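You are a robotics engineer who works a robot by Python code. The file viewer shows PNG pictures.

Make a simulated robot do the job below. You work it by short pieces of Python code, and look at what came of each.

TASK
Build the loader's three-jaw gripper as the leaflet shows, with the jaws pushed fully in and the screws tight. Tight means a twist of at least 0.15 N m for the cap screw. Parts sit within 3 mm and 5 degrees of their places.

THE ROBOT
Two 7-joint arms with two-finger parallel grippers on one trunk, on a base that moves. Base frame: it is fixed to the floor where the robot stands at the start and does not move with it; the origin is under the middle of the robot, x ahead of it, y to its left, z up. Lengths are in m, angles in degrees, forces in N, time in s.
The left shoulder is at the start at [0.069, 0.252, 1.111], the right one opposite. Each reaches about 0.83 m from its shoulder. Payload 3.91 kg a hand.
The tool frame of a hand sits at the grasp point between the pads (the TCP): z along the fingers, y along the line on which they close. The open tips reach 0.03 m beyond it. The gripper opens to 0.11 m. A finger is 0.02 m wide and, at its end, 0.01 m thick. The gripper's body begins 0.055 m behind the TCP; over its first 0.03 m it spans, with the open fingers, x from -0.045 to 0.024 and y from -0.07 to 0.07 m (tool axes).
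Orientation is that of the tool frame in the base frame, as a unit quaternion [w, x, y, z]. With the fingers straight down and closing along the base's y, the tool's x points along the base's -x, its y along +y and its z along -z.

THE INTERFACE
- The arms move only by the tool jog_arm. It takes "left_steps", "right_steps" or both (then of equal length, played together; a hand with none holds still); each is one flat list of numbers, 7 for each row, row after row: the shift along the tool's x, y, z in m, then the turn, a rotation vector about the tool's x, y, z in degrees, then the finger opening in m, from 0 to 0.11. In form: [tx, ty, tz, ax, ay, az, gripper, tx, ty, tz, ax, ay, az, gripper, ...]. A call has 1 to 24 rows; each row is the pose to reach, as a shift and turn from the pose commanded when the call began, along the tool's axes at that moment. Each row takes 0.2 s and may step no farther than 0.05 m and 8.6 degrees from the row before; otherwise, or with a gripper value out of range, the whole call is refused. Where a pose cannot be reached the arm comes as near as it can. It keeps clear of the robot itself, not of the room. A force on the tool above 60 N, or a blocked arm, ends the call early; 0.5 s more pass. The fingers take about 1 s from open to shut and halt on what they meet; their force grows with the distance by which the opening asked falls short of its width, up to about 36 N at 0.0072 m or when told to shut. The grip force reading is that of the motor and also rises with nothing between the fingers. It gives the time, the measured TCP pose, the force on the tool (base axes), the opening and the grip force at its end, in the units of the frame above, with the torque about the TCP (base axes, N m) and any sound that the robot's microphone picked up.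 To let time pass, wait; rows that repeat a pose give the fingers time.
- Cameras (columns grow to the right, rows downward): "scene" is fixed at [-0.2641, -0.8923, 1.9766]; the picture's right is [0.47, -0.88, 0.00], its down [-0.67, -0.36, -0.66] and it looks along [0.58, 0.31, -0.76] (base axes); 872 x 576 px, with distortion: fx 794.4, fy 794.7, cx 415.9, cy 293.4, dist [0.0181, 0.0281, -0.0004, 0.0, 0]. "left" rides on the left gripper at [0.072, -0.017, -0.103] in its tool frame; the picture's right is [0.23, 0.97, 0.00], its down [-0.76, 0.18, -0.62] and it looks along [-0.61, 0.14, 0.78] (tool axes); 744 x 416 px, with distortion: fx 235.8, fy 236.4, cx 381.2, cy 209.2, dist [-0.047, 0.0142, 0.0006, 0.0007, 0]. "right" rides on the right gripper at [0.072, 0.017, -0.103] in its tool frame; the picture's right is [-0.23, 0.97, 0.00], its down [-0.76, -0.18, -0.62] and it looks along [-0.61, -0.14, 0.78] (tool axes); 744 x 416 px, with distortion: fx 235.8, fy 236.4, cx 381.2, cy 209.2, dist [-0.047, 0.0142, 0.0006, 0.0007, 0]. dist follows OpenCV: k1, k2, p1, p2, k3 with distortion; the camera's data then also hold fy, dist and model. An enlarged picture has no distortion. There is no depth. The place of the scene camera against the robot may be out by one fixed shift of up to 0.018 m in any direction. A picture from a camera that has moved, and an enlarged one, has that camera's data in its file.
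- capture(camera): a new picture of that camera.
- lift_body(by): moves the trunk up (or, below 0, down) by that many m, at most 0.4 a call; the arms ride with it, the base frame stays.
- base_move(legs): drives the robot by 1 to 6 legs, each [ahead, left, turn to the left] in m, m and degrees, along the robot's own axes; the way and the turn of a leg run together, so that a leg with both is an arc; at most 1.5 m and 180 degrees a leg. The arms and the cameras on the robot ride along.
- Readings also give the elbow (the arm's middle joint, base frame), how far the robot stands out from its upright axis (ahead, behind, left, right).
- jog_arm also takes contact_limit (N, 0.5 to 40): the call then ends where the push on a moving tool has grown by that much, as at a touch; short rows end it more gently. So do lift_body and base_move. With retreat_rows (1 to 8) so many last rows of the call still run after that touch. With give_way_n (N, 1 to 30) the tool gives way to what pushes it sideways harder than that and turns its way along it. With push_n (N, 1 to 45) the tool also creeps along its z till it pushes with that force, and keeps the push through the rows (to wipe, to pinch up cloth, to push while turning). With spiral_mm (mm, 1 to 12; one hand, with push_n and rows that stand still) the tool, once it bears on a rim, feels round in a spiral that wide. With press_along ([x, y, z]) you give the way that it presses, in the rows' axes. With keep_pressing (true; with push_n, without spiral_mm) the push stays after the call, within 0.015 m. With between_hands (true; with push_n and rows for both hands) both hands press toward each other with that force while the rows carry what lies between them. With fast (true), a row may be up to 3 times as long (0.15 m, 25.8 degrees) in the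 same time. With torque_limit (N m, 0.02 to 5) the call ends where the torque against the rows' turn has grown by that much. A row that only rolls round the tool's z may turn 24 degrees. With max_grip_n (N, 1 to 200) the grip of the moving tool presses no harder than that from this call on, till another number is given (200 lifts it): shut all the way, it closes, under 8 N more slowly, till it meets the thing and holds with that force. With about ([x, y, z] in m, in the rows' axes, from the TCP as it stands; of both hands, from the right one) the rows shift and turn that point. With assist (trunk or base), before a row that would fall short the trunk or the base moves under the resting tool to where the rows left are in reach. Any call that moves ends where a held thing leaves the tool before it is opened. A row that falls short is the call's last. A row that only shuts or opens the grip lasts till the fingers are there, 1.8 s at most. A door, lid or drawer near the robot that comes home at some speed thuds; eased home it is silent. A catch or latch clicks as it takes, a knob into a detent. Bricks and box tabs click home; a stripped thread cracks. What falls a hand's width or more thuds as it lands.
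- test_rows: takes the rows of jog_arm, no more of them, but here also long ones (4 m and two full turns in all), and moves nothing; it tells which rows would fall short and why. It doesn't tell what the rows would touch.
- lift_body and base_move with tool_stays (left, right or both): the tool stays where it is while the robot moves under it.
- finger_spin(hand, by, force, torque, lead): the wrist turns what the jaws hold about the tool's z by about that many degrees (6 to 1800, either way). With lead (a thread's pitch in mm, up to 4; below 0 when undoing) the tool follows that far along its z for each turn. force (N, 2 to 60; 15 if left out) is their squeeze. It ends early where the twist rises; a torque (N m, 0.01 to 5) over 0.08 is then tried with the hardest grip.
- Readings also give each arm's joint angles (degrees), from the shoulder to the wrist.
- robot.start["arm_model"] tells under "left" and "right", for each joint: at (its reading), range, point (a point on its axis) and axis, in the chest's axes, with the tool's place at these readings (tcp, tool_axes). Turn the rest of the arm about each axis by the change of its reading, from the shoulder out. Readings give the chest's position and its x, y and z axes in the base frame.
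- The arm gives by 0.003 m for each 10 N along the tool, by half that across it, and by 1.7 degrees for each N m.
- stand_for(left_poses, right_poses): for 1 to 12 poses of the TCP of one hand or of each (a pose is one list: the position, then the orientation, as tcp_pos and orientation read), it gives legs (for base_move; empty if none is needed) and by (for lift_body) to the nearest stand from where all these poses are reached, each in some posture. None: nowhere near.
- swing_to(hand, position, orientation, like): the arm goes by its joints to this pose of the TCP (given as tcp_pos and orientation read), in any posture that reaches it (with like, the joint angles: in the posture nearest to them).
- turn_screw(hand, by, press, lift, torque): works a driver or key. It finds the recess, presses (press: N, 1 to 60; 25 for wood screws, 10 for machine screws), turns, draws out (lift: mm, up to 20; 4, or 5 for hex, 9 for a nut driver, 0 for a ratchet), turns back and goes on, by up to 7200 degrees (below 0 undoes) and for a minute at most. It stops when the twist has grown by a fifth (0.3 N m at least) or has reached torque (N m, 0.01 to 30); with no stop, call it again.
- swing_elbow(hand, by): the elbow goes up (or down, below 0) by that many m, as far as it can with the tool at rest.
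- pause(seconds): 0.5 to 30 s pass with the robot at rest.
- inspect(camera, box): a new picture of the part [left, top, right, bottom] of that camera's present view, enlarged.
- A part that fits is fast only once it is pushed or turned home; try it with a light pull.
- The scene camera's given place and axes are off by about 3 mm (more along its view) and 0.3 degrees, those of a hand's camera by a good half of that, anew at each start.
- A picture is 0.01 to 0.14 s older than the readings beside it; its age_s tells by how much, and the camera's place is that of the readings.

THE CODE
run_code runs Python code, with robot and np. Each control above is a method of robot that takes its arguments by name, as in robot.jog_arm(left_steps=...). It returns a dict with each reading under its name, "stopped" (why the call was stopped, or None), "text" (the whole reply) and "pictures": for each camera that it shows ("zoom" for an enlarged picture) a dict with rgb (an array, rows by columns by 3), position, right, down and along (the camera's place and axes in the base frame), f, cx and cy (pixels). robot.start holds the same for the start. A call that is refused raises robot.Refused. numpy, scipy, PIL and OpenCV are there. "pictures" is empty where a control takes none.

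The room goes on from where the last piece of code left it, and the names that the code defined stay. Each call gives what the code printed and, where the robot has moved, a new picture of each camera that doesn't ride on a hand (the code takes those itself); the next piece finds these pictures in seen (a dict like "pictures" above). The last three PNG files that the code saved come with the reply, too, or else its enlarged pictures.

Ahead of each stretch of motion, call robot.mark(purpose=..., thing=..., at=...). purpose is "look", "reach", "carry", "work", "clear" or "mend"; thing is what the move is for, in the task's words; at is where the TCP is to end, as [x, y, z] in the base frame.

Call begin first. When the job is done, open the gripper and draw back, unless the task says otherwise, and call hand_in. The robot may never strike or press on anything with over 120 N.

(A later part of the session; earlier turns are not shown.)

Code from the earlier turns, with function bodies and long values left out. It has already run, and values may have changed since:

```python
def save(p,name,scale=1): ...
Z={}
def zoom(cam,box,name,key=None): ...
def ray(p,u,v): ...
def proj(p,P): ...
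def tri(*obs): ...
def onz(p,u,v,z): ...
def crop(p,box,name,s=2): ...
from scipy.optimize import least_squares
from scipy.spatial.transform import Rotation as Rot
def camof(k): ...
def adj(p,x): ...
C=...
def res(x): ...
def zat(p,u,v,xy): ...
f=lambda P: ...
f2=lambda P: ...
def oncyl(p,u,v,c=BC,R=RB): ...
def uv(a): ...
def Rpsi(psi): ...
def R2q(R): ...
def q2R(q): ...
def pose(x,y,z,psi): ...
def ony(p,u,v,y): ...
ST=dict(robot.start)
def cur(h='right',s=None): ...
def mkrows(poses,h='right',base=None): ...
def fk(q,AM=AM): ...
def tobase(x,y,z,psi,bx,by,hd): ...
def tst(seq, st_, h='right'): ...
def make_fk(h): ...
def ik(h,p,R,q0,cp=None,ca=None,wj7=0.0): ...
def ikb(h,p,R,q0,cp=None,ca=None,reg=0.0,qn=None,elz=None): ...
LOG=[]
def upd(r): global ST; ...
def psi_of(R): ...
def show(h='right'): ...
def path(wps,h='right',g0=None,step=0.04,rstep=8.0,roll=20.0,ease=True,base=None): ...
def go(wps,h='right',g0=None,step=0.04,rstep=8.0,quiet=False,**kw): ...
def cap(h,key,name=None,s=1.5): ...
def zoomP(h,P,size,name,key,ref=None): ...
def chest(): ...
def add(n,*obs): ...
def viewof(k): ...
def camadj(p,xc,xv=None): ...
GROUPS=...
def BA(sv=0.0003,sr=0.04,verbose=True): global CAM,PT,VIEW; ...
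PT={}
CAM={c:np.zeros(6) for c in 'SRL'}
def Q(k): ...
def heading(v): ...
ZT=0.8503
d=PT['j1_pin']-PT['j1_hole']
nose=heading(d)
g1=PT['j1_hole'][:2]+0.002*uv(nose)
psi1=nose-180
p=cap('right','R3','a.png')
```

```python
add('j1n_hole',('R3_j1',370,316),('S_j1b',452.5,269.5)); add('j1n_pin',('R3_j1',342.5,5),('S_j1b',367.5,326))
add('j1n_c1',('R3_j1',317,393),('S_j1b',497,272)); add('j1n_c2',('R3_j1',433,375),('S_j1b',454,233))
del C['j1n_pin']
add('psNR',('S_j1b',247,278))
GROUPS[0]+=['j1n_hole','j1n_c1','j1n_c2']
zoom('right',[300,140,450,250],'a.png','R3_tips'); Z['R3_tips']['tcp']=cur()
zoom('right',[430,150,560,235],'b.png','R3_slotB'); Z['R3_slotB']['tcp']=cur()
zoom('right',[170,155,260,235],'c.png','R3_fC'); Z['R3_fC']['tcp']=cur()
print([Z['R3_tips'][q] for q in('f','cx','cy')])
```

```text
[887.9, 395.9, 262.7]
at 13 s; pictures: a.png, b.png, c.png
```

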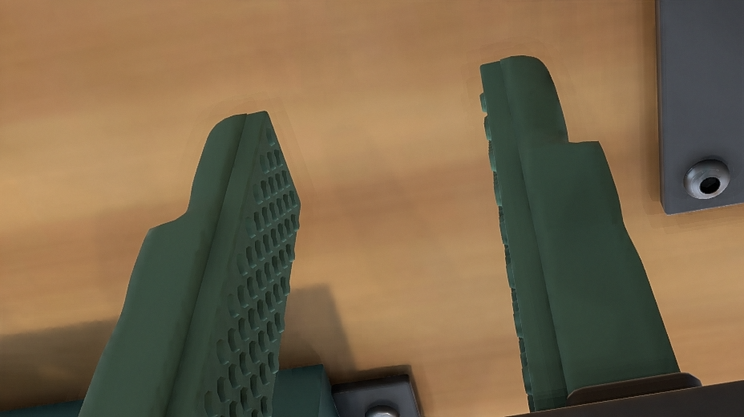

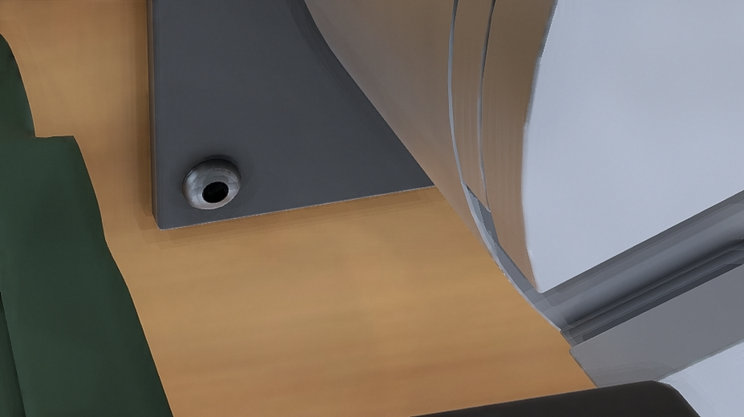

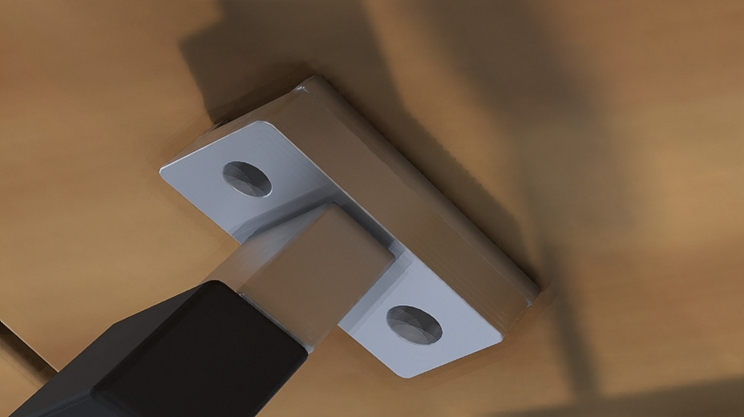

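```python
Z['R_body']['tcp']=cur('right',robot.start)
def camM(p):
    M=np.array([p['right'],p['down'],p['along']]).T; U,_,Vt=np.linalg.svd(M); return U@Vt
rel=[]
for k in ['R_body','R1_j1','R2_j1','R3_j1']:
    t,R=Z[k]['tcp']; rel.append((R.T@(Z[k]['position']-t),R.T@camM(Z[k]))); print(k,rel[-1][0]*1000,np.degrees(Rot.from_matrix(rel[-1][1]).as_rotvec()))
CT={'R':(np.mean([r_[0] for r_ in rel],0),Rot.from_matrix([r_[1] for r_ in rel]).mean().as_matrix())}
def intool(p,c='R'):
    q=dict(p); q['position']=CT[c][0]; q['right'],q['down'],q['along']=CT[c][1].T; return q
TIP={'R':[('R3_tips',266,111,1,-1,0.0343),('R3_tips',300,204,-1,-1,0.0343),('R3_tips',481,66,1,1,0.0343),('R2_rack',222,106,1,-1,0.11),('R2_rack',279,212,-1,-1,0.11),('R1_body',157,165,1,1,0.11),('R1_body',157,316,-1,1,0.11)],'L':[]}
def restip(x,xc,c='R'):
    r=[]
    for k,u,v,sx,sy,g in TIP[c]:
        r+=list(proj(camadj(intool(Z[k],c),xc),np.array([sx*x[0],sy*(g/2+x[1]),x[2]]))[0]-[u,v])
    return np.array(r)
s=least_squares(lambda x:restip(x[:3],np.r_[x[3:5],CAM['R'][2:]]),[0.01,0,0.03,0,0],x_scale=0.001); print(s.x*1000,np.round(s.fun,1))
print('now',CAM['R'][:3]*1000)
```

```text
R_body [  72.9927   17.7073 -103.711 ] [-27.165  -34.5399  98.7327]
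R1_j1 [  72.4369   16.8211 -103.9   ] [-27.5236 -34.546   98.6902]
R2_j1 [  72.4753   17.2268 -105.185 ] [-27.445  -34.3683  98.8854]
R3_j1 [  73.3797   16.5371 -104.2358] [-27.3592 -34.5437  98.7667]
[10.1095  0.9039 29.5795  1.5769 -3.8325] [-0.5 -0.   0.9  4.6 -0.5 -0.3 -1.4 -1.5  2.2  3.4 -0.5  2.1 -0.  -7. ]
now [ 0.2743 -1.9869  0.4977]
at 13 s; pictures: none, as the robot has not moved
```

```python
add('psFR',('R3_slotB',215.5,192)); add('B-',('R3_slotB',540,292)); add('fC_small',('R3_fC',247,179)); add('fC_big',('R3_fC',414.5,325))
def BA(sv=0.0003,sr=0.05,verbose=True,only=None):
    global CAM,VIEW,PT
    names=[n for n in C if len(C[n])>=2]; views=sorted({viewof(k) for n in names for k,_,_ in C[n]}-{'S'})
    X0=np.array([PT[n] if n in PT else tri(*[(Z[k],u,v) for k,u,v in C[n]])[0] for n in names])
    byk={}
    for i,n in enumerate(names):
        for k,u,v in C[n]: byk.setdefault(k,[]).append((i,u,v))
    byk={k:np.array(v) for k,v in byk.items()}; nv=len(views)
    def res(x,detail=False):
        cam={'S':x[0:6],'R':x[6:12],'L':x[12:18]}; V=x[21:21+6*nv].reshape(-1,6); X=x[21+6*nv:].reshape(-1,3); r=[]
        for k,o in byk.items():
            vw=viewof(k); q=camadj(Z[k],cam[vw[0]],None if vw=='S' else V[views.index(vw)])
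            d=proj(q,X[o[:,0].astype(int)])-o[:,1:]; sg=max(0.8,Z[k]['f']/2000 if vw!='S' else 0.8); r.append(d.ravel()/sg)
            if detail:
                for i,dd in zip(o[:,0],d):
                    if np.linalg.norm(dd)/sg>2.7: print('big residual',k,names[int(i)],dd)
        r.append(x[0:3]/0.010); r.append(x[3:6]/np.radians(0.25))
        for o in (6,12): r.append(x[o:o+3]/0.002); r.append(x[o+3:o+6]/np.radians(0.17))
        r.append((V[:,:3]/sv).ravel()); r.append((V[:,3:]/np.radians(sr)).ravel())
        for c in 'RL':
            if TIP[c]: r.append(restip(x[18:21],cam[c],c)/3.0)
        r.append((x[18:21]-[0.01,0,0.03])/[0.0005,0.001,0.0005])
        for grp in GROUPS:
            zz=np.array([X[names.index(n),2] for n in grp if n in names]); r.append((zz-zz.mean())/0.00015)
        return np.concatenate(r)
    s=least_squares(res,np.r_[CAM['S'],CAM['R'],CAM['L'],[0.01,0,0.03],np.zeros(6*nv),X0.ravel()],x_scale=0.001,max_nfev=8)
    res(s.x,True); cov=np.linalg.inv(s.jac.T@s.jac); sd=np.sqrt(np.diag(cov))
    CAM={'S':s.x[0:6],'R':s.x[6:12],'L':s.x[12:18]}; VIEW=dict(zip(views,s.x[21:21+6*nv].reshape(-1,6))); PT=dict(zip(names,s.x[21+6*nv:].reshape(-1,3)))
    sc=np.array([1000,1000,1000,57.3,57.3,57.3]); print('cost',s.cost,len(s.fun)-len(s.x),'tip',s.x[18:21]*1000)
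    for i,c in enumerate('SRL'): print(c,np.round(CAM[c]*sc,2),'sd',np.round(sd[6*i:6*i+6]*sc,2))
    for v in views: print(v,np.round(VIEW[v]*sc,2))
    for n,d in zip(names,sd[21+6*nv:].reshape(-1,3)):
        if only is None or any(n.startswith(o) for o in only): print(n,PT[n],np.round(d*1000,2))
BA(only=['j1','A','B','C','rk1b'])
zj=PT['j1n_hole'][2]; pn=onz(Q('S_j1b'),367.5,326,zj+0.0052); print(pn,heading(pn-PT['j1n_hole']),heading(PT['j1n_c1']-PT['j1n_c2'])-90)
e1=[onz(Q('R3_j1'),u,v,zj) for u,v in [(317,393),(268,0),(433,375),(413,0)]]; print(heading(e1[1]-e1[0]),heading(e1[3]-e1[2]))
```

```text
big residual S_body pintop [-1.445  -1.6986]
big residual R1_body pintop [-1.6759  1.7479]
cost 72.76370654721838 180 tip [10.0833  0.8406 29.8802]
S [ -2.7   -4.81 -16.67  -0.04   0.48   0.09] sd [1.81 1.93 1.26 0.08 0.08 0.06]
R [ 1.62 -3.95  0.88  0.16  0.03 -0.11] sd [0.23 0.39 0.97 0.06 0.05 0.06]
L [-0.5  -1.53 -1.72  0.06  0.06  0.01] sd [0.88 1.2  1.3  0.12 0.1  0.09]
L [-0.01 -0.03 -0.04  0.01  0.    0.  ]
R [ 0.05 -0.02  0.15 -0.01  0.04  0.  ]
R1 [-0.28  0.19  0.07  0.03 -0.06  0.05]
R2 [-0.05 -0.4  -0.37  0.01 -0.01 -0.06]
R3 [ 0.25  0.19  0.17 -0.02  0.02  0.01]
j1_hole [ 0.4642 -0.6997  0.869 ] [0.56 0.36 0.99]
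j1_pin [ 0.4326 -0.6907  0.8741] [0.55 0.35 1.02]
j1_c1 [ 0.4702 -0.7105  0.869 ] [0.57 0.37 0.99]
j1_c2 [ 0.4751 -0.694   0.8689] [0.57 0.36 0.99]
rk1b [ 0.4938 -0.8938  0.8487] [0.64 0.5  1.04]
C+ [ 0.5196 -0.5202  0.9384] [0.6  0.36 0.97]
C- [ 0.532  -0.5337  0.9387] [0.6  0.36 0.97]
B+ [ 0.502  -0.6296  0.9386] [0.57 0.34 0.98]
B- [ 0.484  -0.6335  0.9386] [0.56 0.33 0.98]
A+ [ 0.4165 -0.5596  0.9386] [0.58 0.36 0.98]
A- [ 0.422  -0.542   0.9386] [0.59 0.37 0.98]
j1n_hole [ 0.4191 -0.6645  0.869 ] [0.54 0.35 1.  ]
j1n_c1 [ 0.4242 -0.6759  0.869 ] [0.55 0.35 1.  ]
j1n_c2 [ 0.4303 -0.6599  0.8689] [0.55 0.35 1.  ]
[ 0.3886 -0.6526  0.8742] 158.6756475401449 -201.03913763840666
158.6139358563418 158.66102856186302
at 13 s; pictures: none, as the robot has not moved
```

```python
q=camadj(intool(Z['R3']),CAM['R'])
for (a,b_) in [((303/1.5,423/1.5),(833/1.5,343/1.5)),((245/1.5,512/1.5),(908/1.5,435/1.5))]:
    o,d1=ray(q,*a); o,d2=ray(q,*b_)
    f=lambda z:(o+d1*(z-o[2])/d1[2],o+d2*(z-o[2])/d2[2])
    s=least_squares(lambda z:[f(z[0])[0][1]+f(z[0])[1][1]],[-0.05]); print(np.array(f(s.x[0]))*1000)
q=camadj(intool(Z['R3_tips']),CAM['R'])
def onx(p,u,v,x):
    o,d=ray(p,u,v); return o+d*(x-o[0])/d[0]
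for u,v in [(481,66),(545,62),(569,142),(600,142),(625,228),(680,373),(700,380),(568,398),(531,410)]: print(np.round(onx(q,u,v,0.010)*1000,1))
```

```text
[[ 22.7054 -55.4597 -55.2845]
 [ 22.4879  55.4597 -55.2845]]
[[ 22.9426 -54.5342 -74.5909]
 [ 23.6186  54.5342 -74.5909]]
[10.  18.1 29.9]
[10.  27.9 26.7]
[10.  28.   2.5]
[10.  31.9  1. ]
[ 10.   31.3 -18.1]
[ 10.   31.8 -41.6]
[ 10.   33.3 -42.8]
[ 10.   21.  -42.5]
[ 10.   17.4 -43.3]
at 13 s; pictures: none, as the robot has not moved
```

```python
ZT=0.8487
nose=158.65; g1=PT['j1n_hole'][:2]+0.002*uv(nose); psi1=nose-180
robot.mark(purpose='reach',thing='first base jaw',at=[*g1,ZT+0.040])
go([((*g1,ZT+0.060),psi1,0.032)],step=0.02)
p=cap('right','R4')
zoomP('right',[*g1,0.875],150,'a.png','R4_j1',p)
P=proj(camadj(Z['R4_j1'],CAM['R']),PT['j1n_hole']); print(P)
```

```text
right t 14.5 p [ 0.4163 -0.6659  0.9095] psi -21.20 tilt [ 0.23 -0.04] F [1.5, -0.5, 0.2] gap 0.0321 gf 0.0 q [125.2, 58.4, -100.6, 135.5, -91.1, 83.9, -82.5] stopped None
[[363.3266 233.8256]]
at 15 s; pictures: scene, a.png
```

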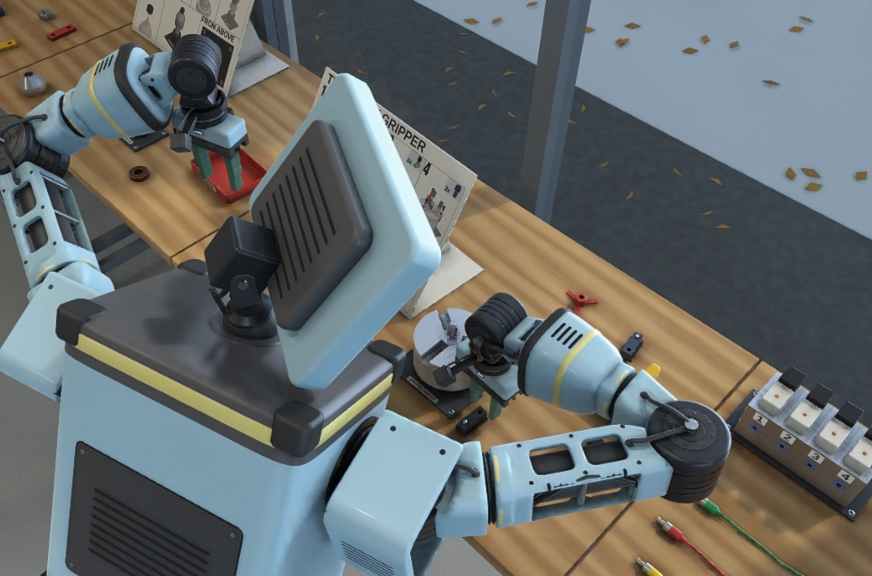

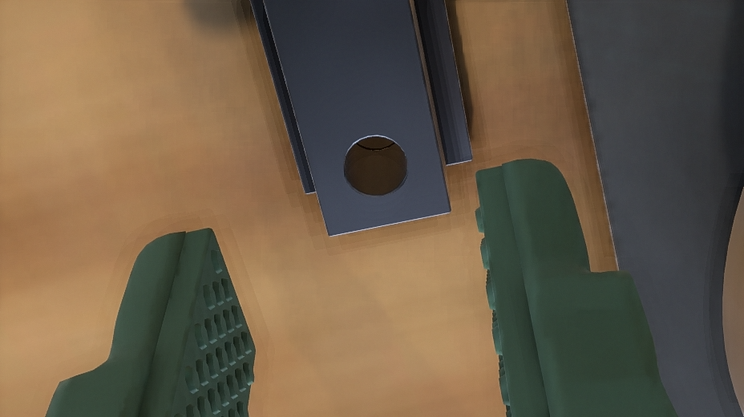

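```python
zj=0.869
qq=camadj(Z['R4_j1'],CAM['R']); print([onz(qq,u,v,zj) for u,v in [(376,165.5),(329,236),(451,212)]])
r=upd(robot.pause(seconds=1.0)); print(r['text'][-300:])
p=cap('right','R5')
zoomP('right',[*(g1+0.015*uv(nose)),0.875],200,'a.png','R5_j1',p)
zoom('scene',[410,365,555,461],'b.png','S_j1c')
```

```text
[array([ 0.4116, -0.6573,  0.869 ]), array([ 0.4167, -0.6686,  0.869 ]), array([ 0.423 , -0.6527,  0.869 ])]
]
right_elbow: [0.3149, -0.9549, 1.1354]
trunk travel left (down, up): [-0.379, 0.135]
robot x, y, heading: [0.0555, -0.4334, -0.5]
stands out: [0.468, 0.298, 0.592, 0.587]
chest position: [0.1025, -0.434, 1.1238]
chest axes: [[0.8778, -0.0069, -0.479], [0.0078, 1.0, 0.0], [0.4789, -0.0037, 0.8778]]
at 16 s; pictures: scene, a.png, b.png
```

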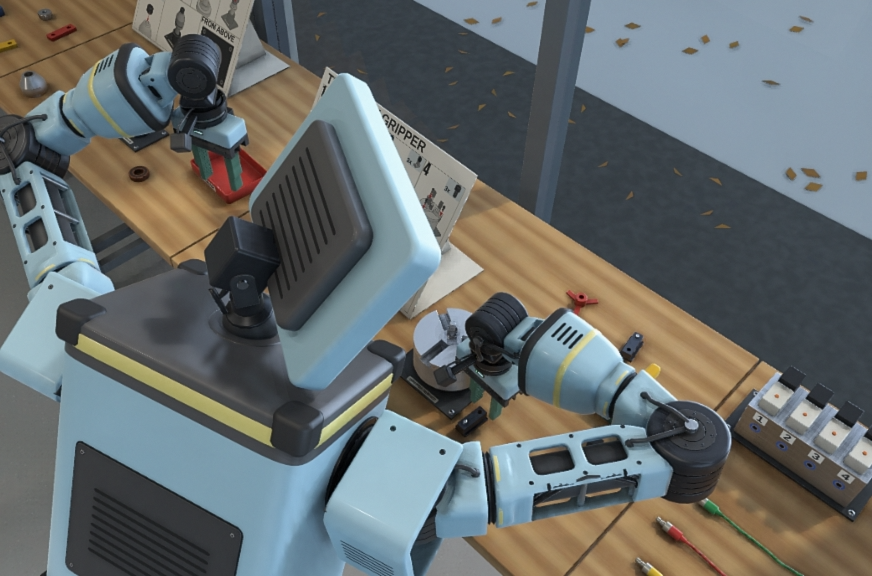

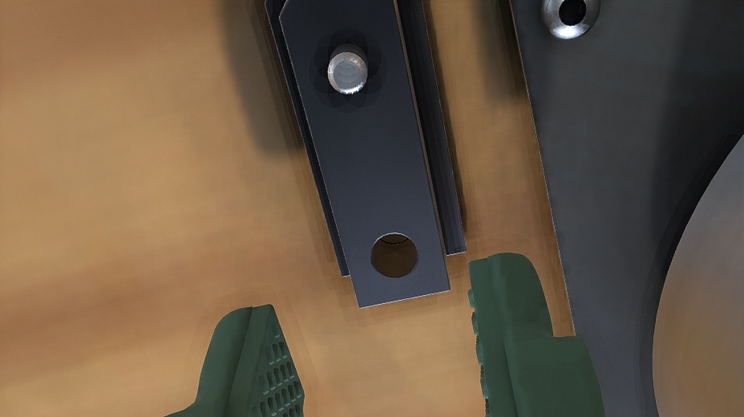

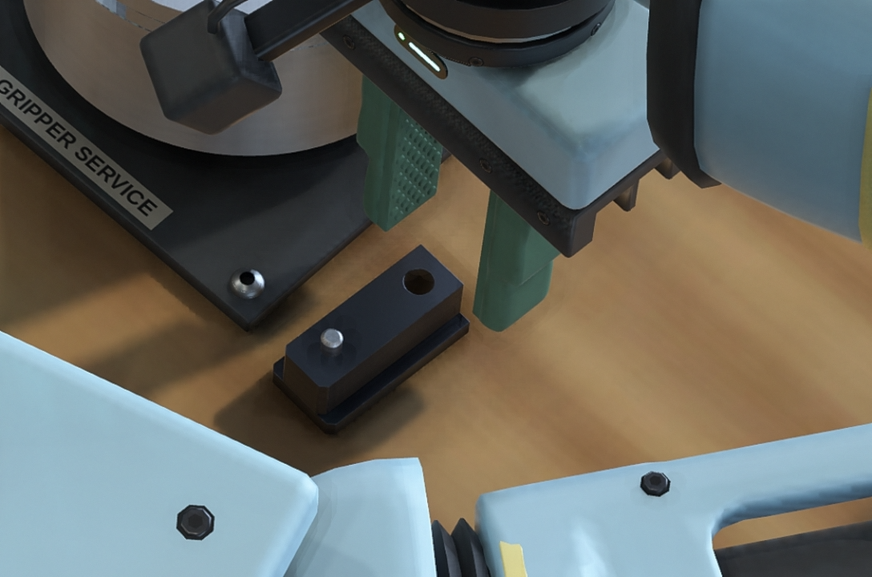

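```python
qq=camadj(Z['R5_j1'],CAM['R']); h=onz(qq,394,255.5,zj); c1=onz(qq,359.5,307.5,zj); c2=onz(qq,451,290,zj); pn=onz(qq,347.5,73.5,zj+0.0052)
print(h,c1,c2,pn,heading(pn-h)); qs=Q('S_j1c'); hs=onz(qs,418,282,zj); ps=onz(qs,332,338,zj+0.0052); print(hs,ps,heading(ps-hs))
for n in ['j1n_hole','j1n_c1','j1n_c2']: del C[n]; PT.pop(n)
Z['R4_j1b']=Z['R5_j1']
add('j1n_hole',('R4_j1',376,165.5),('R4_j1b',394,255.5),('S_j1c',418,282)); add('j1n_c1',('R4_j1',329,236),('R4_j1b',359.5,307.5),('S_j1c',462,284)); add('j1n_c2',('R4_j1',451,212),('R4_j1b',451,290),('S_j1c',421,245))
add('j1n_pin',('R4_j1b',347.5,73.5),('S_j1c',332,338)); add('psNR',('R4_j1b',572,10)); GROUPS[-1].append('j1n_pin')
nose=heading(pn-h); g1=h[:2]+0.002*uv(nose); psi1=nose-180
robot.mark(purpose='reach',thing='first base jaw',at=[*g1,ZT+0.040])
go([((*g1,ZT+0.054),psi1,0.030),((*g1,ZT+0.040),psi1,0.030)],step=0.01,contact_limit=6)
p=cap('right','R6')
zoomP('right',[*(g1+0.015*uv(nose)),0.875],200,'a.png','R6_j1',p)
```

```text
[ 0.4115 -0.6574  0.869 ] [ 0.4166 -0.6685  0.869 ] [ 0.4231 -0.6526  0.869 ] [ 0.381  -0.6453  0.8742] 158.28497190947198
[ 0.4109 -0.6577  0.869 ] [ 0.3805 -0.6457  0.8742] 158.42216785594368
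right t 17.1 p [ 0.4119 -0.6544  0.8887] psi -21.68 tilt [ 0.2  -0.16] F [-0.2, -0.5, 0.2] gap 0.0305 gf 0.0 q [122.3, 56.5, -101.8, 136.1, -95.0, 82.2, -79.1] stopped None
at 17 s; pictures: scene, a.png
```

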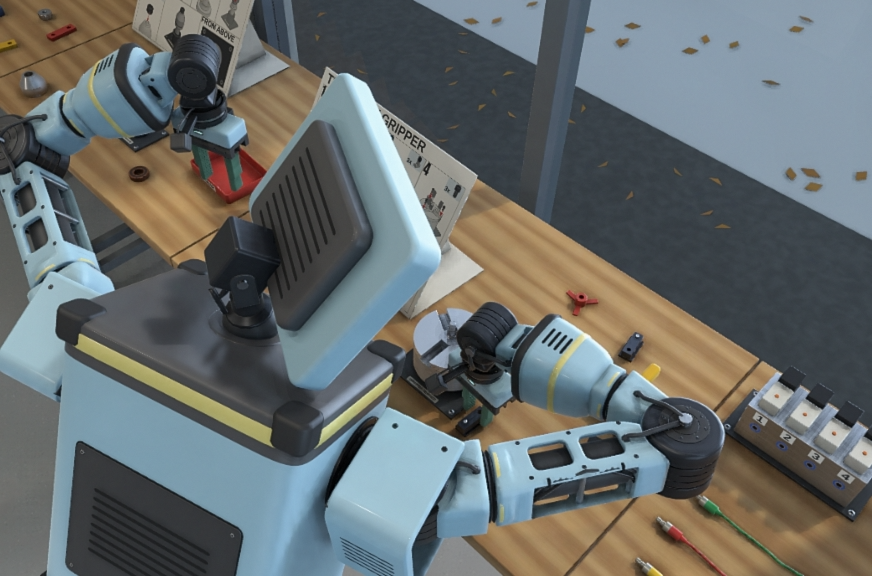

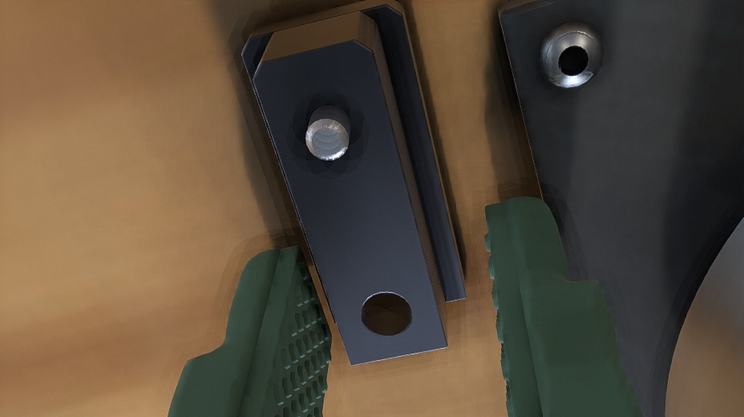

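```python
for l in LOG[2:]: print(l['t'],l['right_tcp_pos'],l['right_orientation'],l['chest position'],l['robot x, y, heading'])
def tcp_from_cam(p,c='R'):
    R=camM(p)@CT[c][1].T; return np.array(p['position'])-R@CT[c][0],R
for k in ['R2','R3','R4','R5','R6']:
    t,R=tcp_from_cam(Z[k]); print(k,t,round(psi_of(R),2),np.round(np.degrees(Rot.from_matrix(R@Rpsi(psi_of(R)).T).as_rotvec())[:2],2))
qq=camadj(Z['R6_j1'],CAM['R']); print([onz(qq,u,v,zj) for u,v in [(386,314),(351,365),(447,347)]],onz(qq,327,140,zj+0.0052))
print('target',g1)
```

```text
11.6 [0.4668, -0.7008, 1.0338] [-0.003, 0.135, 0.991, 0.0] [0.1048, -0.434, 1.1202] [0.0555, -0.4334, -0.5]
13.2 [0.4626, -0.699, 0.9187] [0.002, 0.14, 0.99, -0.001] [0.1027, -0.4341, 1.1238] [0.0556, -0.4334, -0.5]
14.5 [0.4163, -0.6659, 0.9095] [0.0, 0.184, 0.983, 0.002] [0.1025, -0.434, 1.1238] [0.0555, -0.4334, -0.5]
15.5 [0.4165, -0.6662, 0.9097] [0.0, 0.184, 0.983, 0.002] [0.1025, -0.434, 1.1238] [0.0555, -0.4334, -0.5]
17.1 [0.4119, -0.6544, 0.8887] [0.001, 0.188, 0.982, 0.002] [0.1025, -0.434, 1.1238] [0.0555, -0.4334, -0.5]
R2 [ 0.4672 -0.7005  1.0346] -15.57 [0.2  0.33]
R3 [ 0.4619 -0.6994  0.9187] -16.11 [-0.18 -0.22]
R4 [ 0.418  -0.6644  0.9098] -21.1 [ 0.18 -0.17]
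R5 [ 0.4183 -0.6647  0.9099] -21.11 [ 0.19 -0.16]
R6 [ 0.4119 -0.6551  0.8896] -21.59 [ 0.22 -0.19]
[array([ 0.4115, -0.6584,  0.869 ]), array([ 0.4166, -0.6696,  0.869 ]), array([ 0.423 , -0.6537,  0.869 ])] [ 0.3808 -0.6462  0.8742]
target [ 0.4097 -0.6567]
at 17 s; pictures: none, as the robot has not moved
```

```python
def jog(rows,h='right',quiet=False,**kw):
    r=upd(robot.jog_arm(**{h+'_steps':[float(v) for row in rows for v in row]},**kw))
    if not quiet: show(h)
    return r
r=jog([[0,-0.0032,0,0,0,0,0.024],[0,-0.0032,0,0,0,0,0.0]])
p=cap('right','R7')
zoom('right',[310,50,480,200],'a.png','R7_j1'); Z['R7_j1']['tcp']=cur()
zoom('right',[335,55,440,115],'b.png','R7_j1b'); Z['R7_j1b']['tcp']=cur()
zoom('right',[345,125,450,185],'c.png','R7_j1c'); Z['R7_j1c']['tcp']=cur()
```

```text
right t 17.8 p [ 0.4098 -0.6581  0.8892] psi -21.68 tilt [-0.29 -0.29] F [-0.5, -0.6, -0.3] gap 0.017 gf 35.7 q [122.3, 57.0, -101.9, 136.5, -95.4, 82.6, -79.1] stopped None
at 18 s; pictures: scene, a.png, b.png, c.png
```

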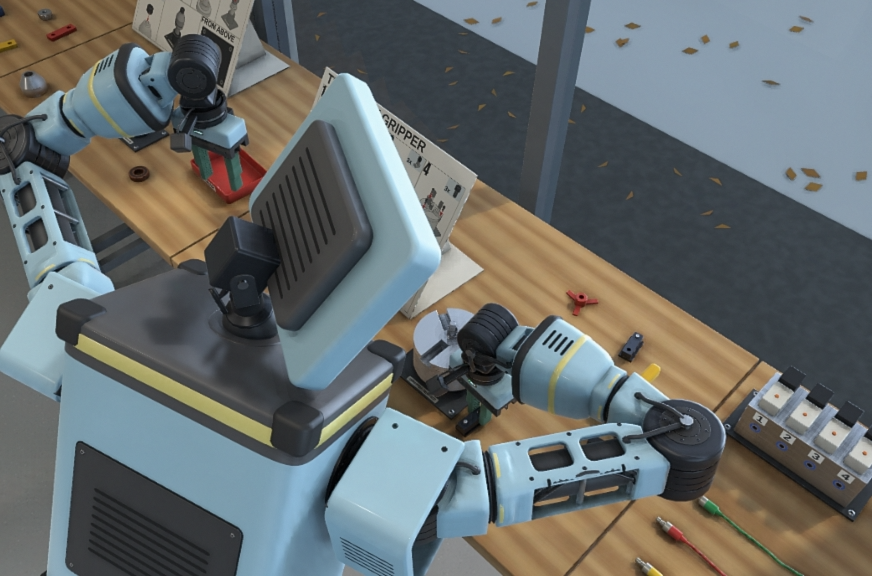

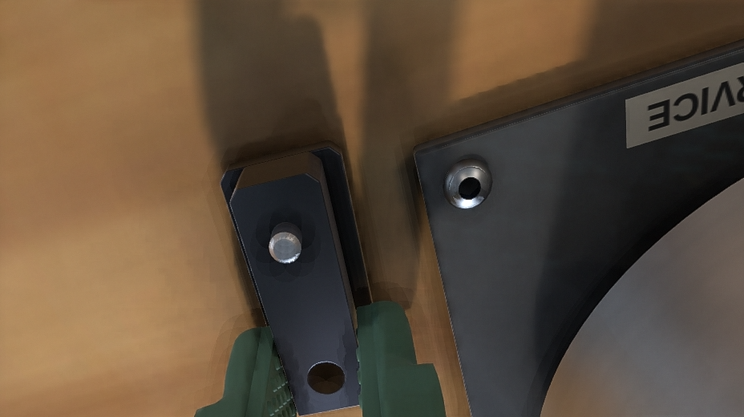

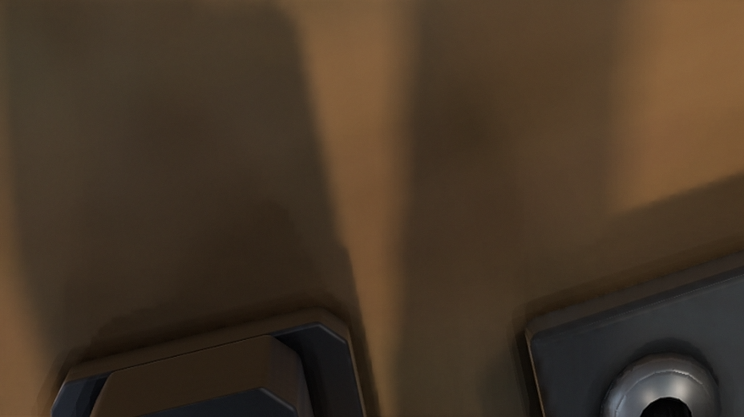

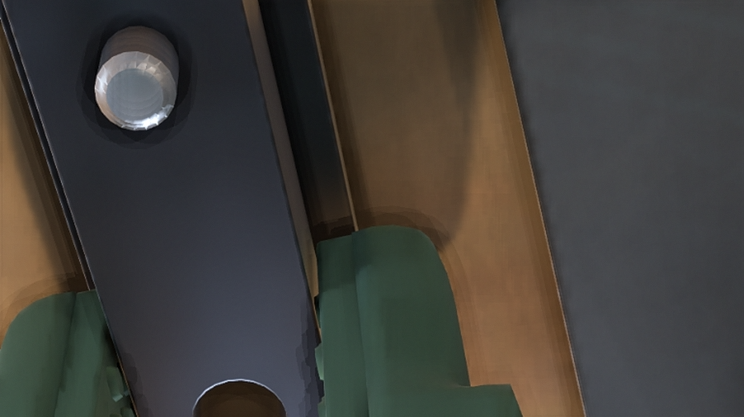

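```python
zoom('right',[335,100,460,170],'a.png','R7_nose'); zoom('right',[345,145,460,215],'b.png','R7_rear')
for k in ['R7_nose','R7_rear']: Z[k]['tcp']=cur()
BC=np.mean([PT[k][:2] for k in ['A+','A-','B+','B-','C+','C-']],0); ZB=np.mean([PT[k][2] for k in ['A+','A-','B+','B-','C+','C-']])
TH={s_:heading((PT[s_+'+']+PT[s_+'-'])[:2]/2-BC) for s_ in 'ABC'}; print(BC,ZB,TH)
th0=np.mean([TH['C'],TH['A']-120,TH['B']+120]); TH={'C':th0,'A':th0+120,'B':th0-120}
zi=0.8892+0.0761
pre=BC+0.114*uv(TH['B'])
robot.mark(purpose='carry',thing='first base jaw',at=[*pre,zi])
p0,_=cur()
go([((p0[0]-0.002,p0[1]-0.003,0.915),-21.7,0),((*(BC+0.124*uv(-112)),0.955),-40,0),((*(BC+0.124*uv(-92)),zi),-62,0),((*pre,zi),TH['B'],0)],g0=0,step=0.02)
p=cap('right','R8','c.png')
```

```text
[ 0.4794 -0.5698] 0.9385961749812952 {'A': np.float64(162.5058620918071), 'B': np.float64(-77.53327295572748), 'C': np.float64(42.67942109371394)}
right t 20.3 p [ 0.5035 -0.6821  0.9644] psi -77.34 tilt [0.29 0.36] F [0.5, 0.1, -2.2] gap 0.017 gf 36.1 q [129.4, 54.0, -96.9, 116.6, -82.9, 88.9, -41.0] stopped None
at 20 s; pictures: scene, a.png, b.png, c.png
```

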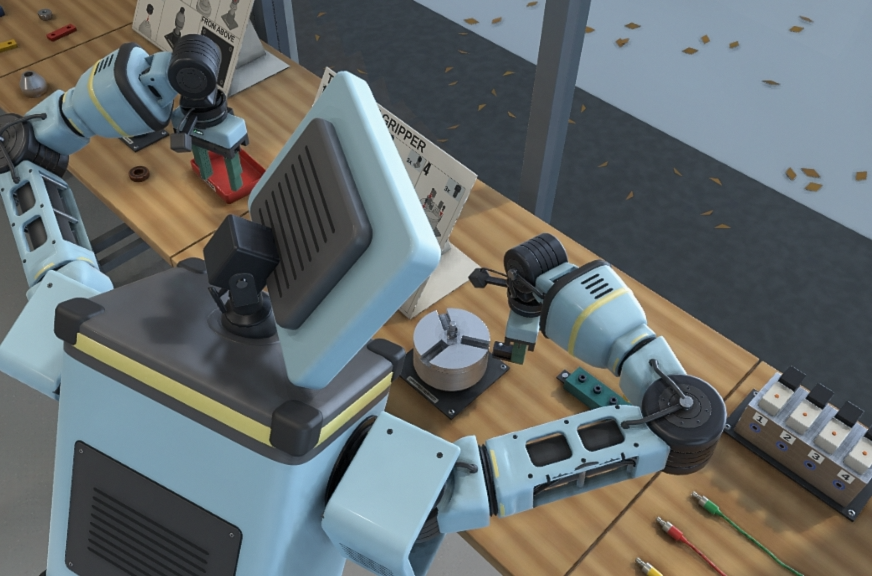

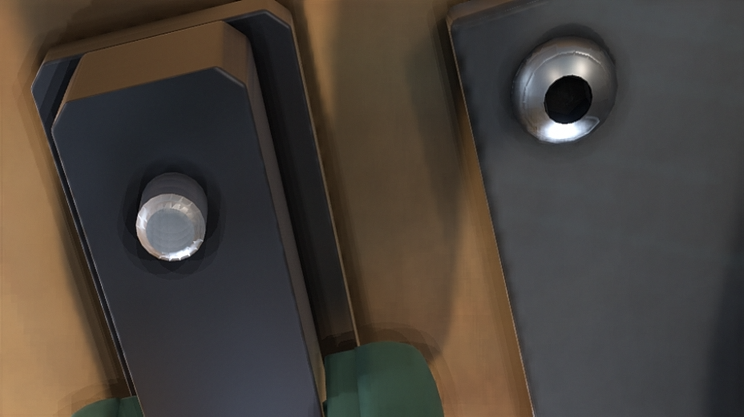

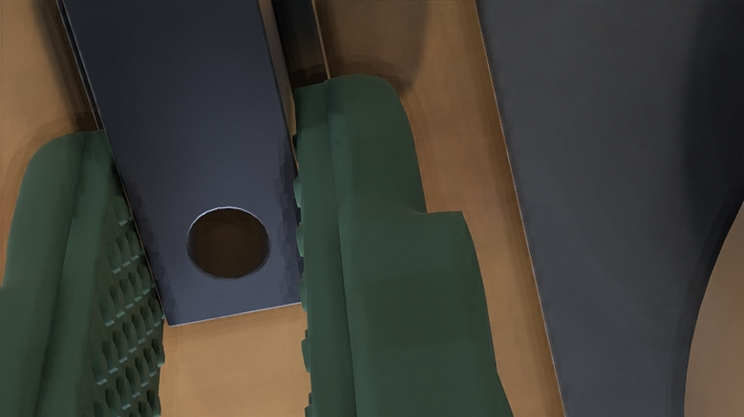

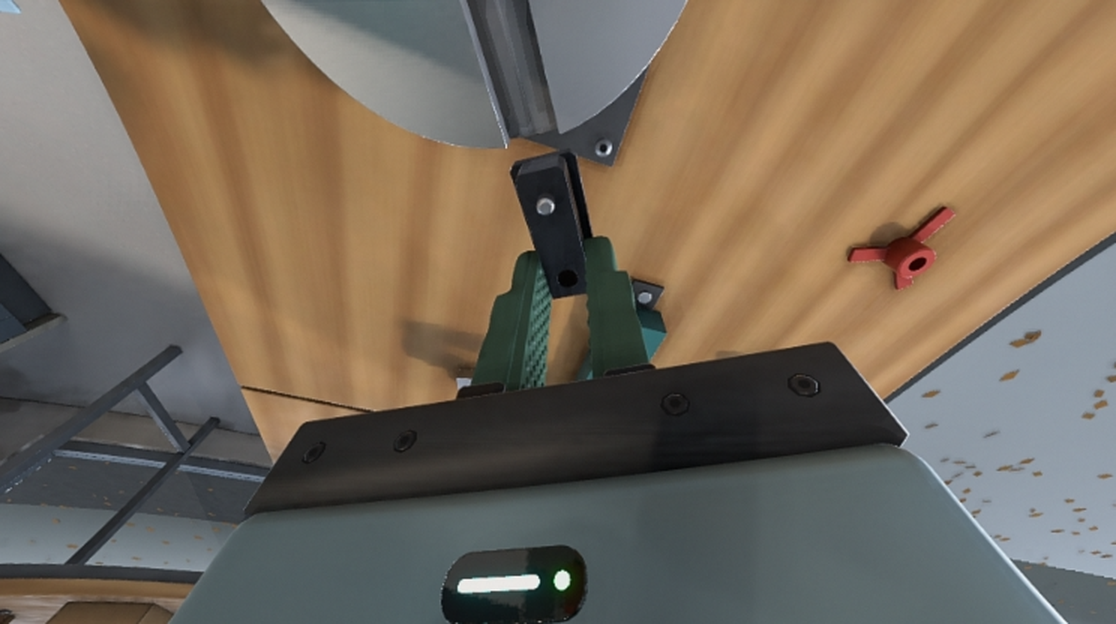

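```python
zoom('right',[300,60,440,140],'a.png','R8_mouth')
zoom('scene',[445,305,555,378],'b.png','S_B')
zoom('right',[170,0,470,210],'c.png','R8_wide')
```

```text
at 20 s; pictures: a.png, b.png, c.png
```

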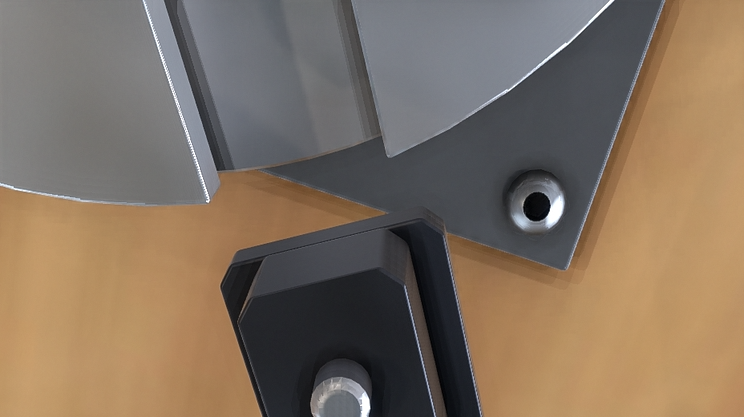

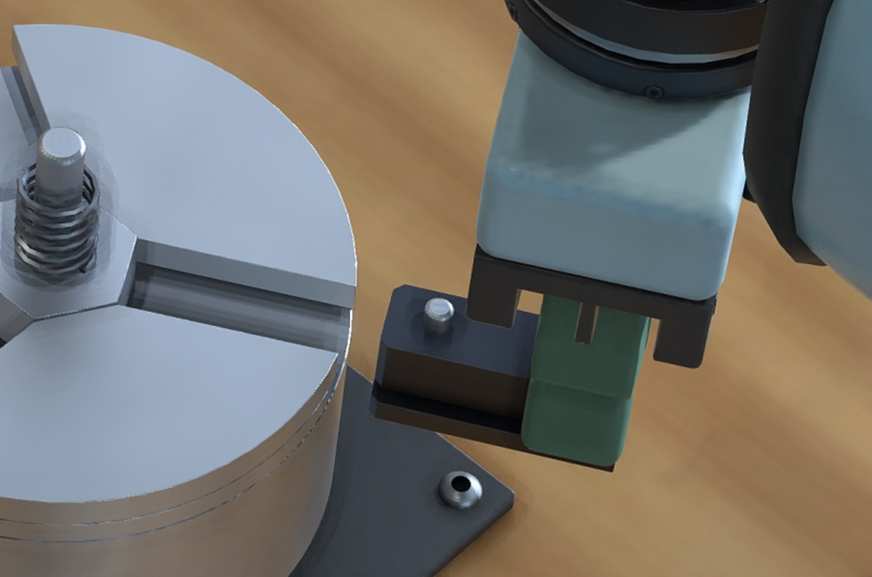

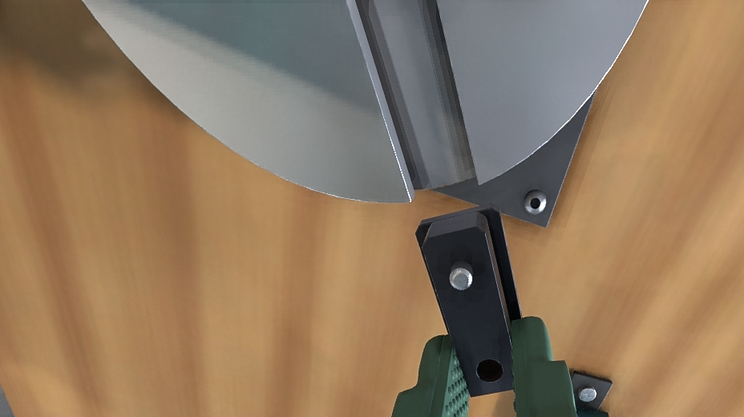

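```python
add('B-',('R8_mouth',207.5,203),('S_B',338,353),('R8_wide',411,202)); add('B+',('R8_mouth',388,157),('S_B',356,287),('R8_wide',479,185))
add('psFR',('R8_mouth',537,206),('S_B',461,484)); add('star',('R8',918/1.5-0.17,264/1.5-0.17))
add('t8_n1',('R8_mouth',237,321),('S_B',388,349)); add('t8_n2',('R8_mouth',251,297),('S_B',381,337)); add('t8_n3',('R8_mouth',378,268),('S_B',393,290)); add('t8_n4',('R8_mouth',404,285),('S_B',405,285))
add('t8_pin',('R8_wide',461,278),('S_B',439,309))
GROUPS.append(['t8_n1','t8_n2','t8_n3','t8_n4'])
BA(sv=0.0005,sr=0.07,only=['t8','A','B','C','rk1b','j1_pin','j1_hole'])
def body_update():
    global BC,ZB,TH
    ks=['A+','A-','B+','B-','C+','C-']
    BC=np.mean([PT[k][:2] for k in ks],0); ZB=np.mean([PT[k][2] for k in ks])
    t={s_:heading((PT[s_+'+']+PT[s_+'-'])[:2]/2-BC) for s_ in 'ABC'}; th0=np.mean([t['C'],t['A']-120,t['B']+120]); TH={'C':th0,'A':th0+120,'B':th0-120}; print(BC,ZB,TH)
body_update()
def inslot(P,s_): 
    d=np.array(P)[:2]-BC; return np.round(1000*np.array([d@uv(TH[s_]),d@uv(TH[s_]+90),P[2]-ZB]),2)
for n in ['B-','B+','t8_n1','t8_n2','t8_n3','t8_n4','t8_pin']: print(n,inslot(PT[n],'B'))
zz=np.mean([PT['t8_n%d'%i][2] for i in (1,2,3,4)]); print('hole',inslot(onz(Q('R8_wide'),489,370.5,zz),'B'))
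```

```text
big residual R1_body pintop [-1.6096  1.5161]
cost 80.7216849998115 217 tip [10.1753  1.1926 29.9784]
S [ -4.59  -3.42 -16.48   0.04   0.54   0.08] sd [1.79 1.8  1.51 0.07 0.08 0.06]
R [ 1.57 -4.08 -0.32  0.08  0.04 -0.08] sd [0.24 0.39 0.8  0.07 0.07 0.07]
L [-0.52 -1.23 -2.64  0.02  0.    0.04] sd [1.   1.26 1.28 0.12 0.11 0.1 ]
L [-0.03 -0.08 -0.17  0.    0.    0.01]
R [-0.13 -0.05  0.38 -0.02  0.04  0.  ]
R1 [-0.29  0.26 -0.05  0.06 -0.03  0.05]
R2 [-0.09 -0.45 -0.76 -0.02  0.   -0.06]
R3 [ 0.36  0.57 -0.13 -0.02  0.02  0.02]
R4 [-0.51 -0.01  0.08  0.   -0.03  0.  ]
R8 [ 0.44 -0.86  0.19  0.02 -0.02  0.01]
j1_hole [ 0.4635 -0.6994  0.8705] [0.42 0.37 0.86]
j1_pin [ 0.432  -0.6903  0.8756] [0.4  0.35 0.88]
rk1b [ 0.4931 -0.8932  0.8504] [0.54 0.54 0.92]
C+ [ 0.5188 -0.52    0.9401] [0.47 0.39 0.83]
C- [ 0.5311 -0.5336  0.9404] [0.47 0.39 0.84]
B+ [ 0.5011 -0.6293  0.9404] [0.41 0.35 0.83]
B- [ 0.4831 -0.6332  0.9404] [0.4  0.34 0.82]
A+ [ 0.4157 -0.5595  0.9403] [0.46 0.37 0.84]
A- [ 0.4212 -0.5419  0.9403] [0.47 0.38 0.84]
t8_n1 [ 0.4856 -0.6431  0.9457] [0.41 0.35 0.84]
t8_n2 [ 0.4873 -0.6407  0.9459] [0.41 0.35 0.84]
t8_n3 [ 0.5    -0.638   0.9458] [0.41 0.35 0.84]
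t8_n4 [ 0.5025 -0.6396  0.9458] [0.41 0.36 0.84]
t8_pin [ 0.4961 -0.6495  0.951 ] [0.44 0.37 0.87]
[ 0.4785 -0.5696] 0.9403222184440739 {'C': np.float64(42.53445435552991), 'A': np.float64(162.5344543555299), 'B': np.float64(-77.4655456444701)}
B- [63.12 -9.35  0.08]
B+ [63.14  9.08  0.05]
t8_n1 [73.27 -9.02  5.39]
t8_n2 [71.29 -6.82  5.56]
t8_n3 [71.39  6.14  5.52]
t8_n4 [73.53  8.22  5.49]
t8_pin [81.85 -0.16 10.67]
hole [114.79  -0.46   5.49]
at 20 s; pictures: none, as the robot has not moved
```

```python
robot.mark(purpose='carry',thing='first base jaw into its slot',at=[*(BC+0.077*uv(TH['B'])),0.965])
rows=[[0.003,0.0004,-0.0007,0,0,0,0]]+[[x,0.0004,-0.0007,0,0,0,0] for x in (0.006,0.008,0.010,0.013,0.017,0.022,0.027,0.032,0.037)]
r=jog(rows,contact_limit=6); print(r['text'][:200])
zoom('right',[290,50,460,200],'a.png','R9_mouth')
zoom('scene',[430,305,540,378],'b.png','S_B2')
```

```text
right t 21.9 p [ 0.503  -0.6745  0.9671] psi -77.25 tilt [-0.02  0.16] F [0.8, -2.4, -1.0] gap 0.017 gf 36.1 q [133.6, 52.6, -99.3, 116.9, -80.8, 88.2, -39.7] stopped stopped in row 6 (right hand): the force on the tool changed by as much as was asked; the commanded pose now lies on the row's line, as far along as the tool got
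t: 21.9
left_tcp_pos: [0.4727, -0.1407, 1.1382]
left_orientation: [-0.001, 0.004, 1.0, -0.002]
left_wrist_force: [0.1, 0.2, -0.3]
left_wrist_torque: [-0.01, 0.0, 0.0]
left_finger_gap: 0.0502
left_fing
at 22 s; pictures: scene, a.png, b.png
```

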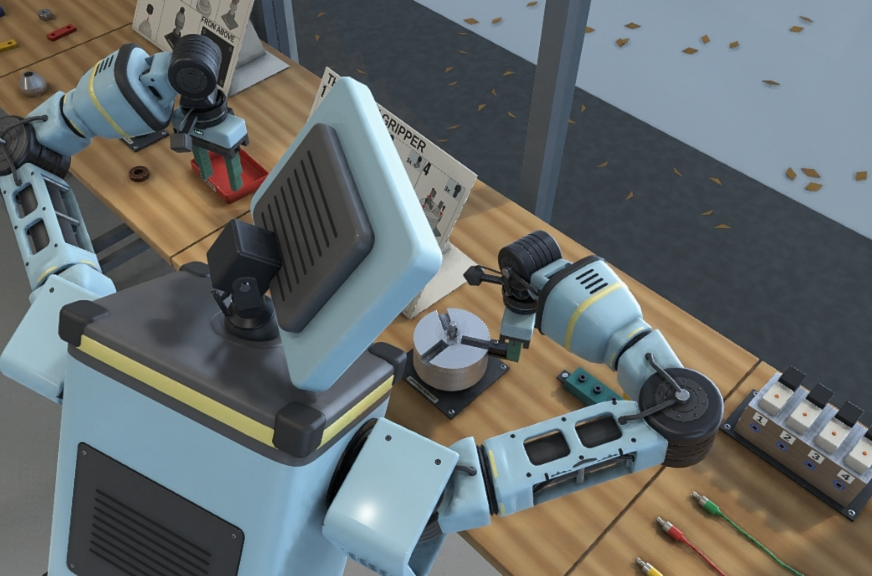

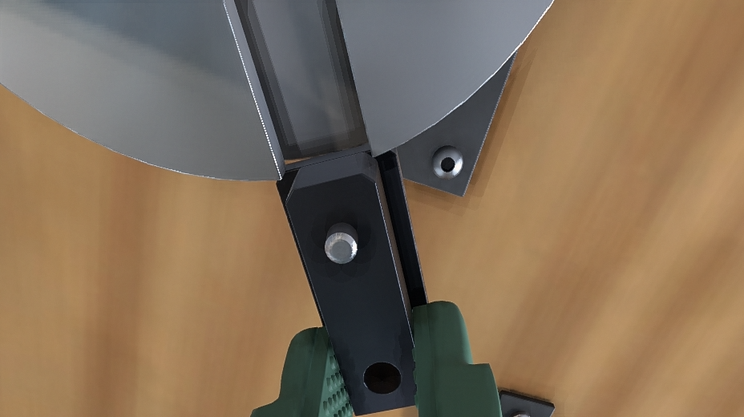

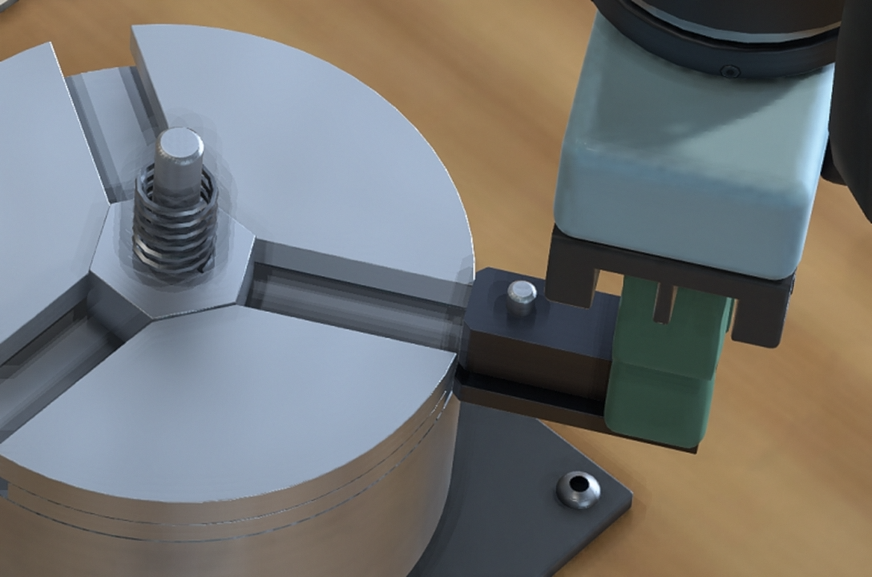

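```python
zoom('right',[315,70,420,130],'a.png','R9_nose')
print(LOG[-2]['chest position'],LOG[-1]['chest position'])
def fitview(obs,c='R',sv=0.0007,sr=0.12):
    """obs: (key,u,v,world point) of one hand pose -> per-view correction"""
    def r(x):
        o=[(proj(camadj(Z[k],CAM[c],x),P)[0]-[u,v])/max(0.8,Z[k]['f']/2000) for k,u,v,P in obs]
        return np.r_[np.ravel(o),x[:3]/sv,x[3:]/np.radians(sr)]
    s=least_squares(r,np.zeros(6),x_scale=0.001); print('view',np.round(s.x*[1000,1000,1000,57.3,57.3,57.3],2),'res',np.round(s.fun[:-6],1)); return s.x
VIEW['R9']=fitview([('R9_mouth',281,180.5,PT['B-']),('R9_mouth',374,157,PT['B+']),('R9_mouth',448,164,PT['psFR'])])
for nm,a,b_ in [('pin',(341,248),(522,291)),('n1',(285.5,204),(470,332)),('n4',(375,181),(487,267))]:
    X,e_=tri((Q('R9_mouth'),*a),(Q('S_B2'),*b_)); print(nm,inslot(X,'B'),e_)
```

```text
[0.1021, -0.4336, 1.1272] [0.1049, -0.4331, 1.1199]
view [ 0.07 -0.18 -0.05 -0.01  0.03  0.05] res [ 0.1 -0.8 -0.4  0.5  0.5  0.3]
pin [73.99  0.53 13.16] [np.float64(0.0), np.float64(0.0)]
n1 [65.47 -8.33  7.38] [np.float64(0.2), np.float64(0.2)]
n4 [65.25  9.02  7.69] [np.float64(0.0), np.float64(0.0)]
at 22 s; pictures: a.png
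```

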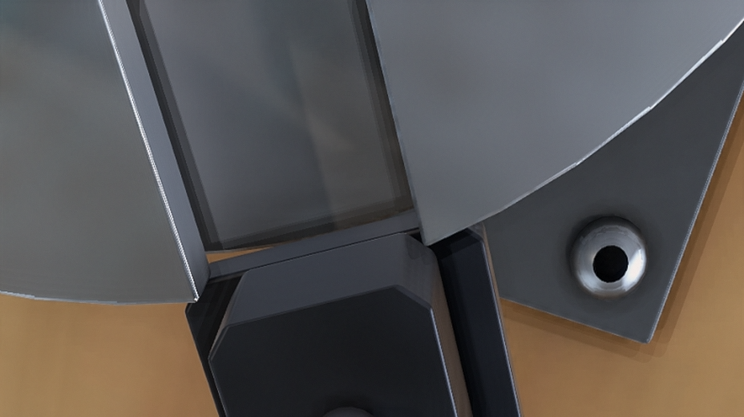

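```python
rows=[[-0.001,-0.0004,0.0016,0,0,0,0],[-0.001,-0.0004,0.0016,0,0,0,0]]+[[x,-0.0004,0.0016,0,0,0,0] for x in (0.001,0.003,0.006,0.010,0.015,0.020,0.025,0.029)]
r=jog(rows,contact_limit=7); print(ST['chest position'])
zoom('right',[290,50,460,200],'a.png','R10_mouth')
zoom('scene',[430,305,540,378],'b.png','S_B3')
```

```text
right t 24.3 p [ 0.4956 -0.6455  0.9656] psi -77.34 tilt [0.13 0.34] F [-0.1, -0.6, 0.5] gap 0.017 gf 35.7 q [132.8, 48.7, -98.4, 117.9, -80.6, 87.6, -34.9] stopped None
[0.1047, -0.4327, 1.1199]
at 24 s; pictures: scene, a.png, b.png
```

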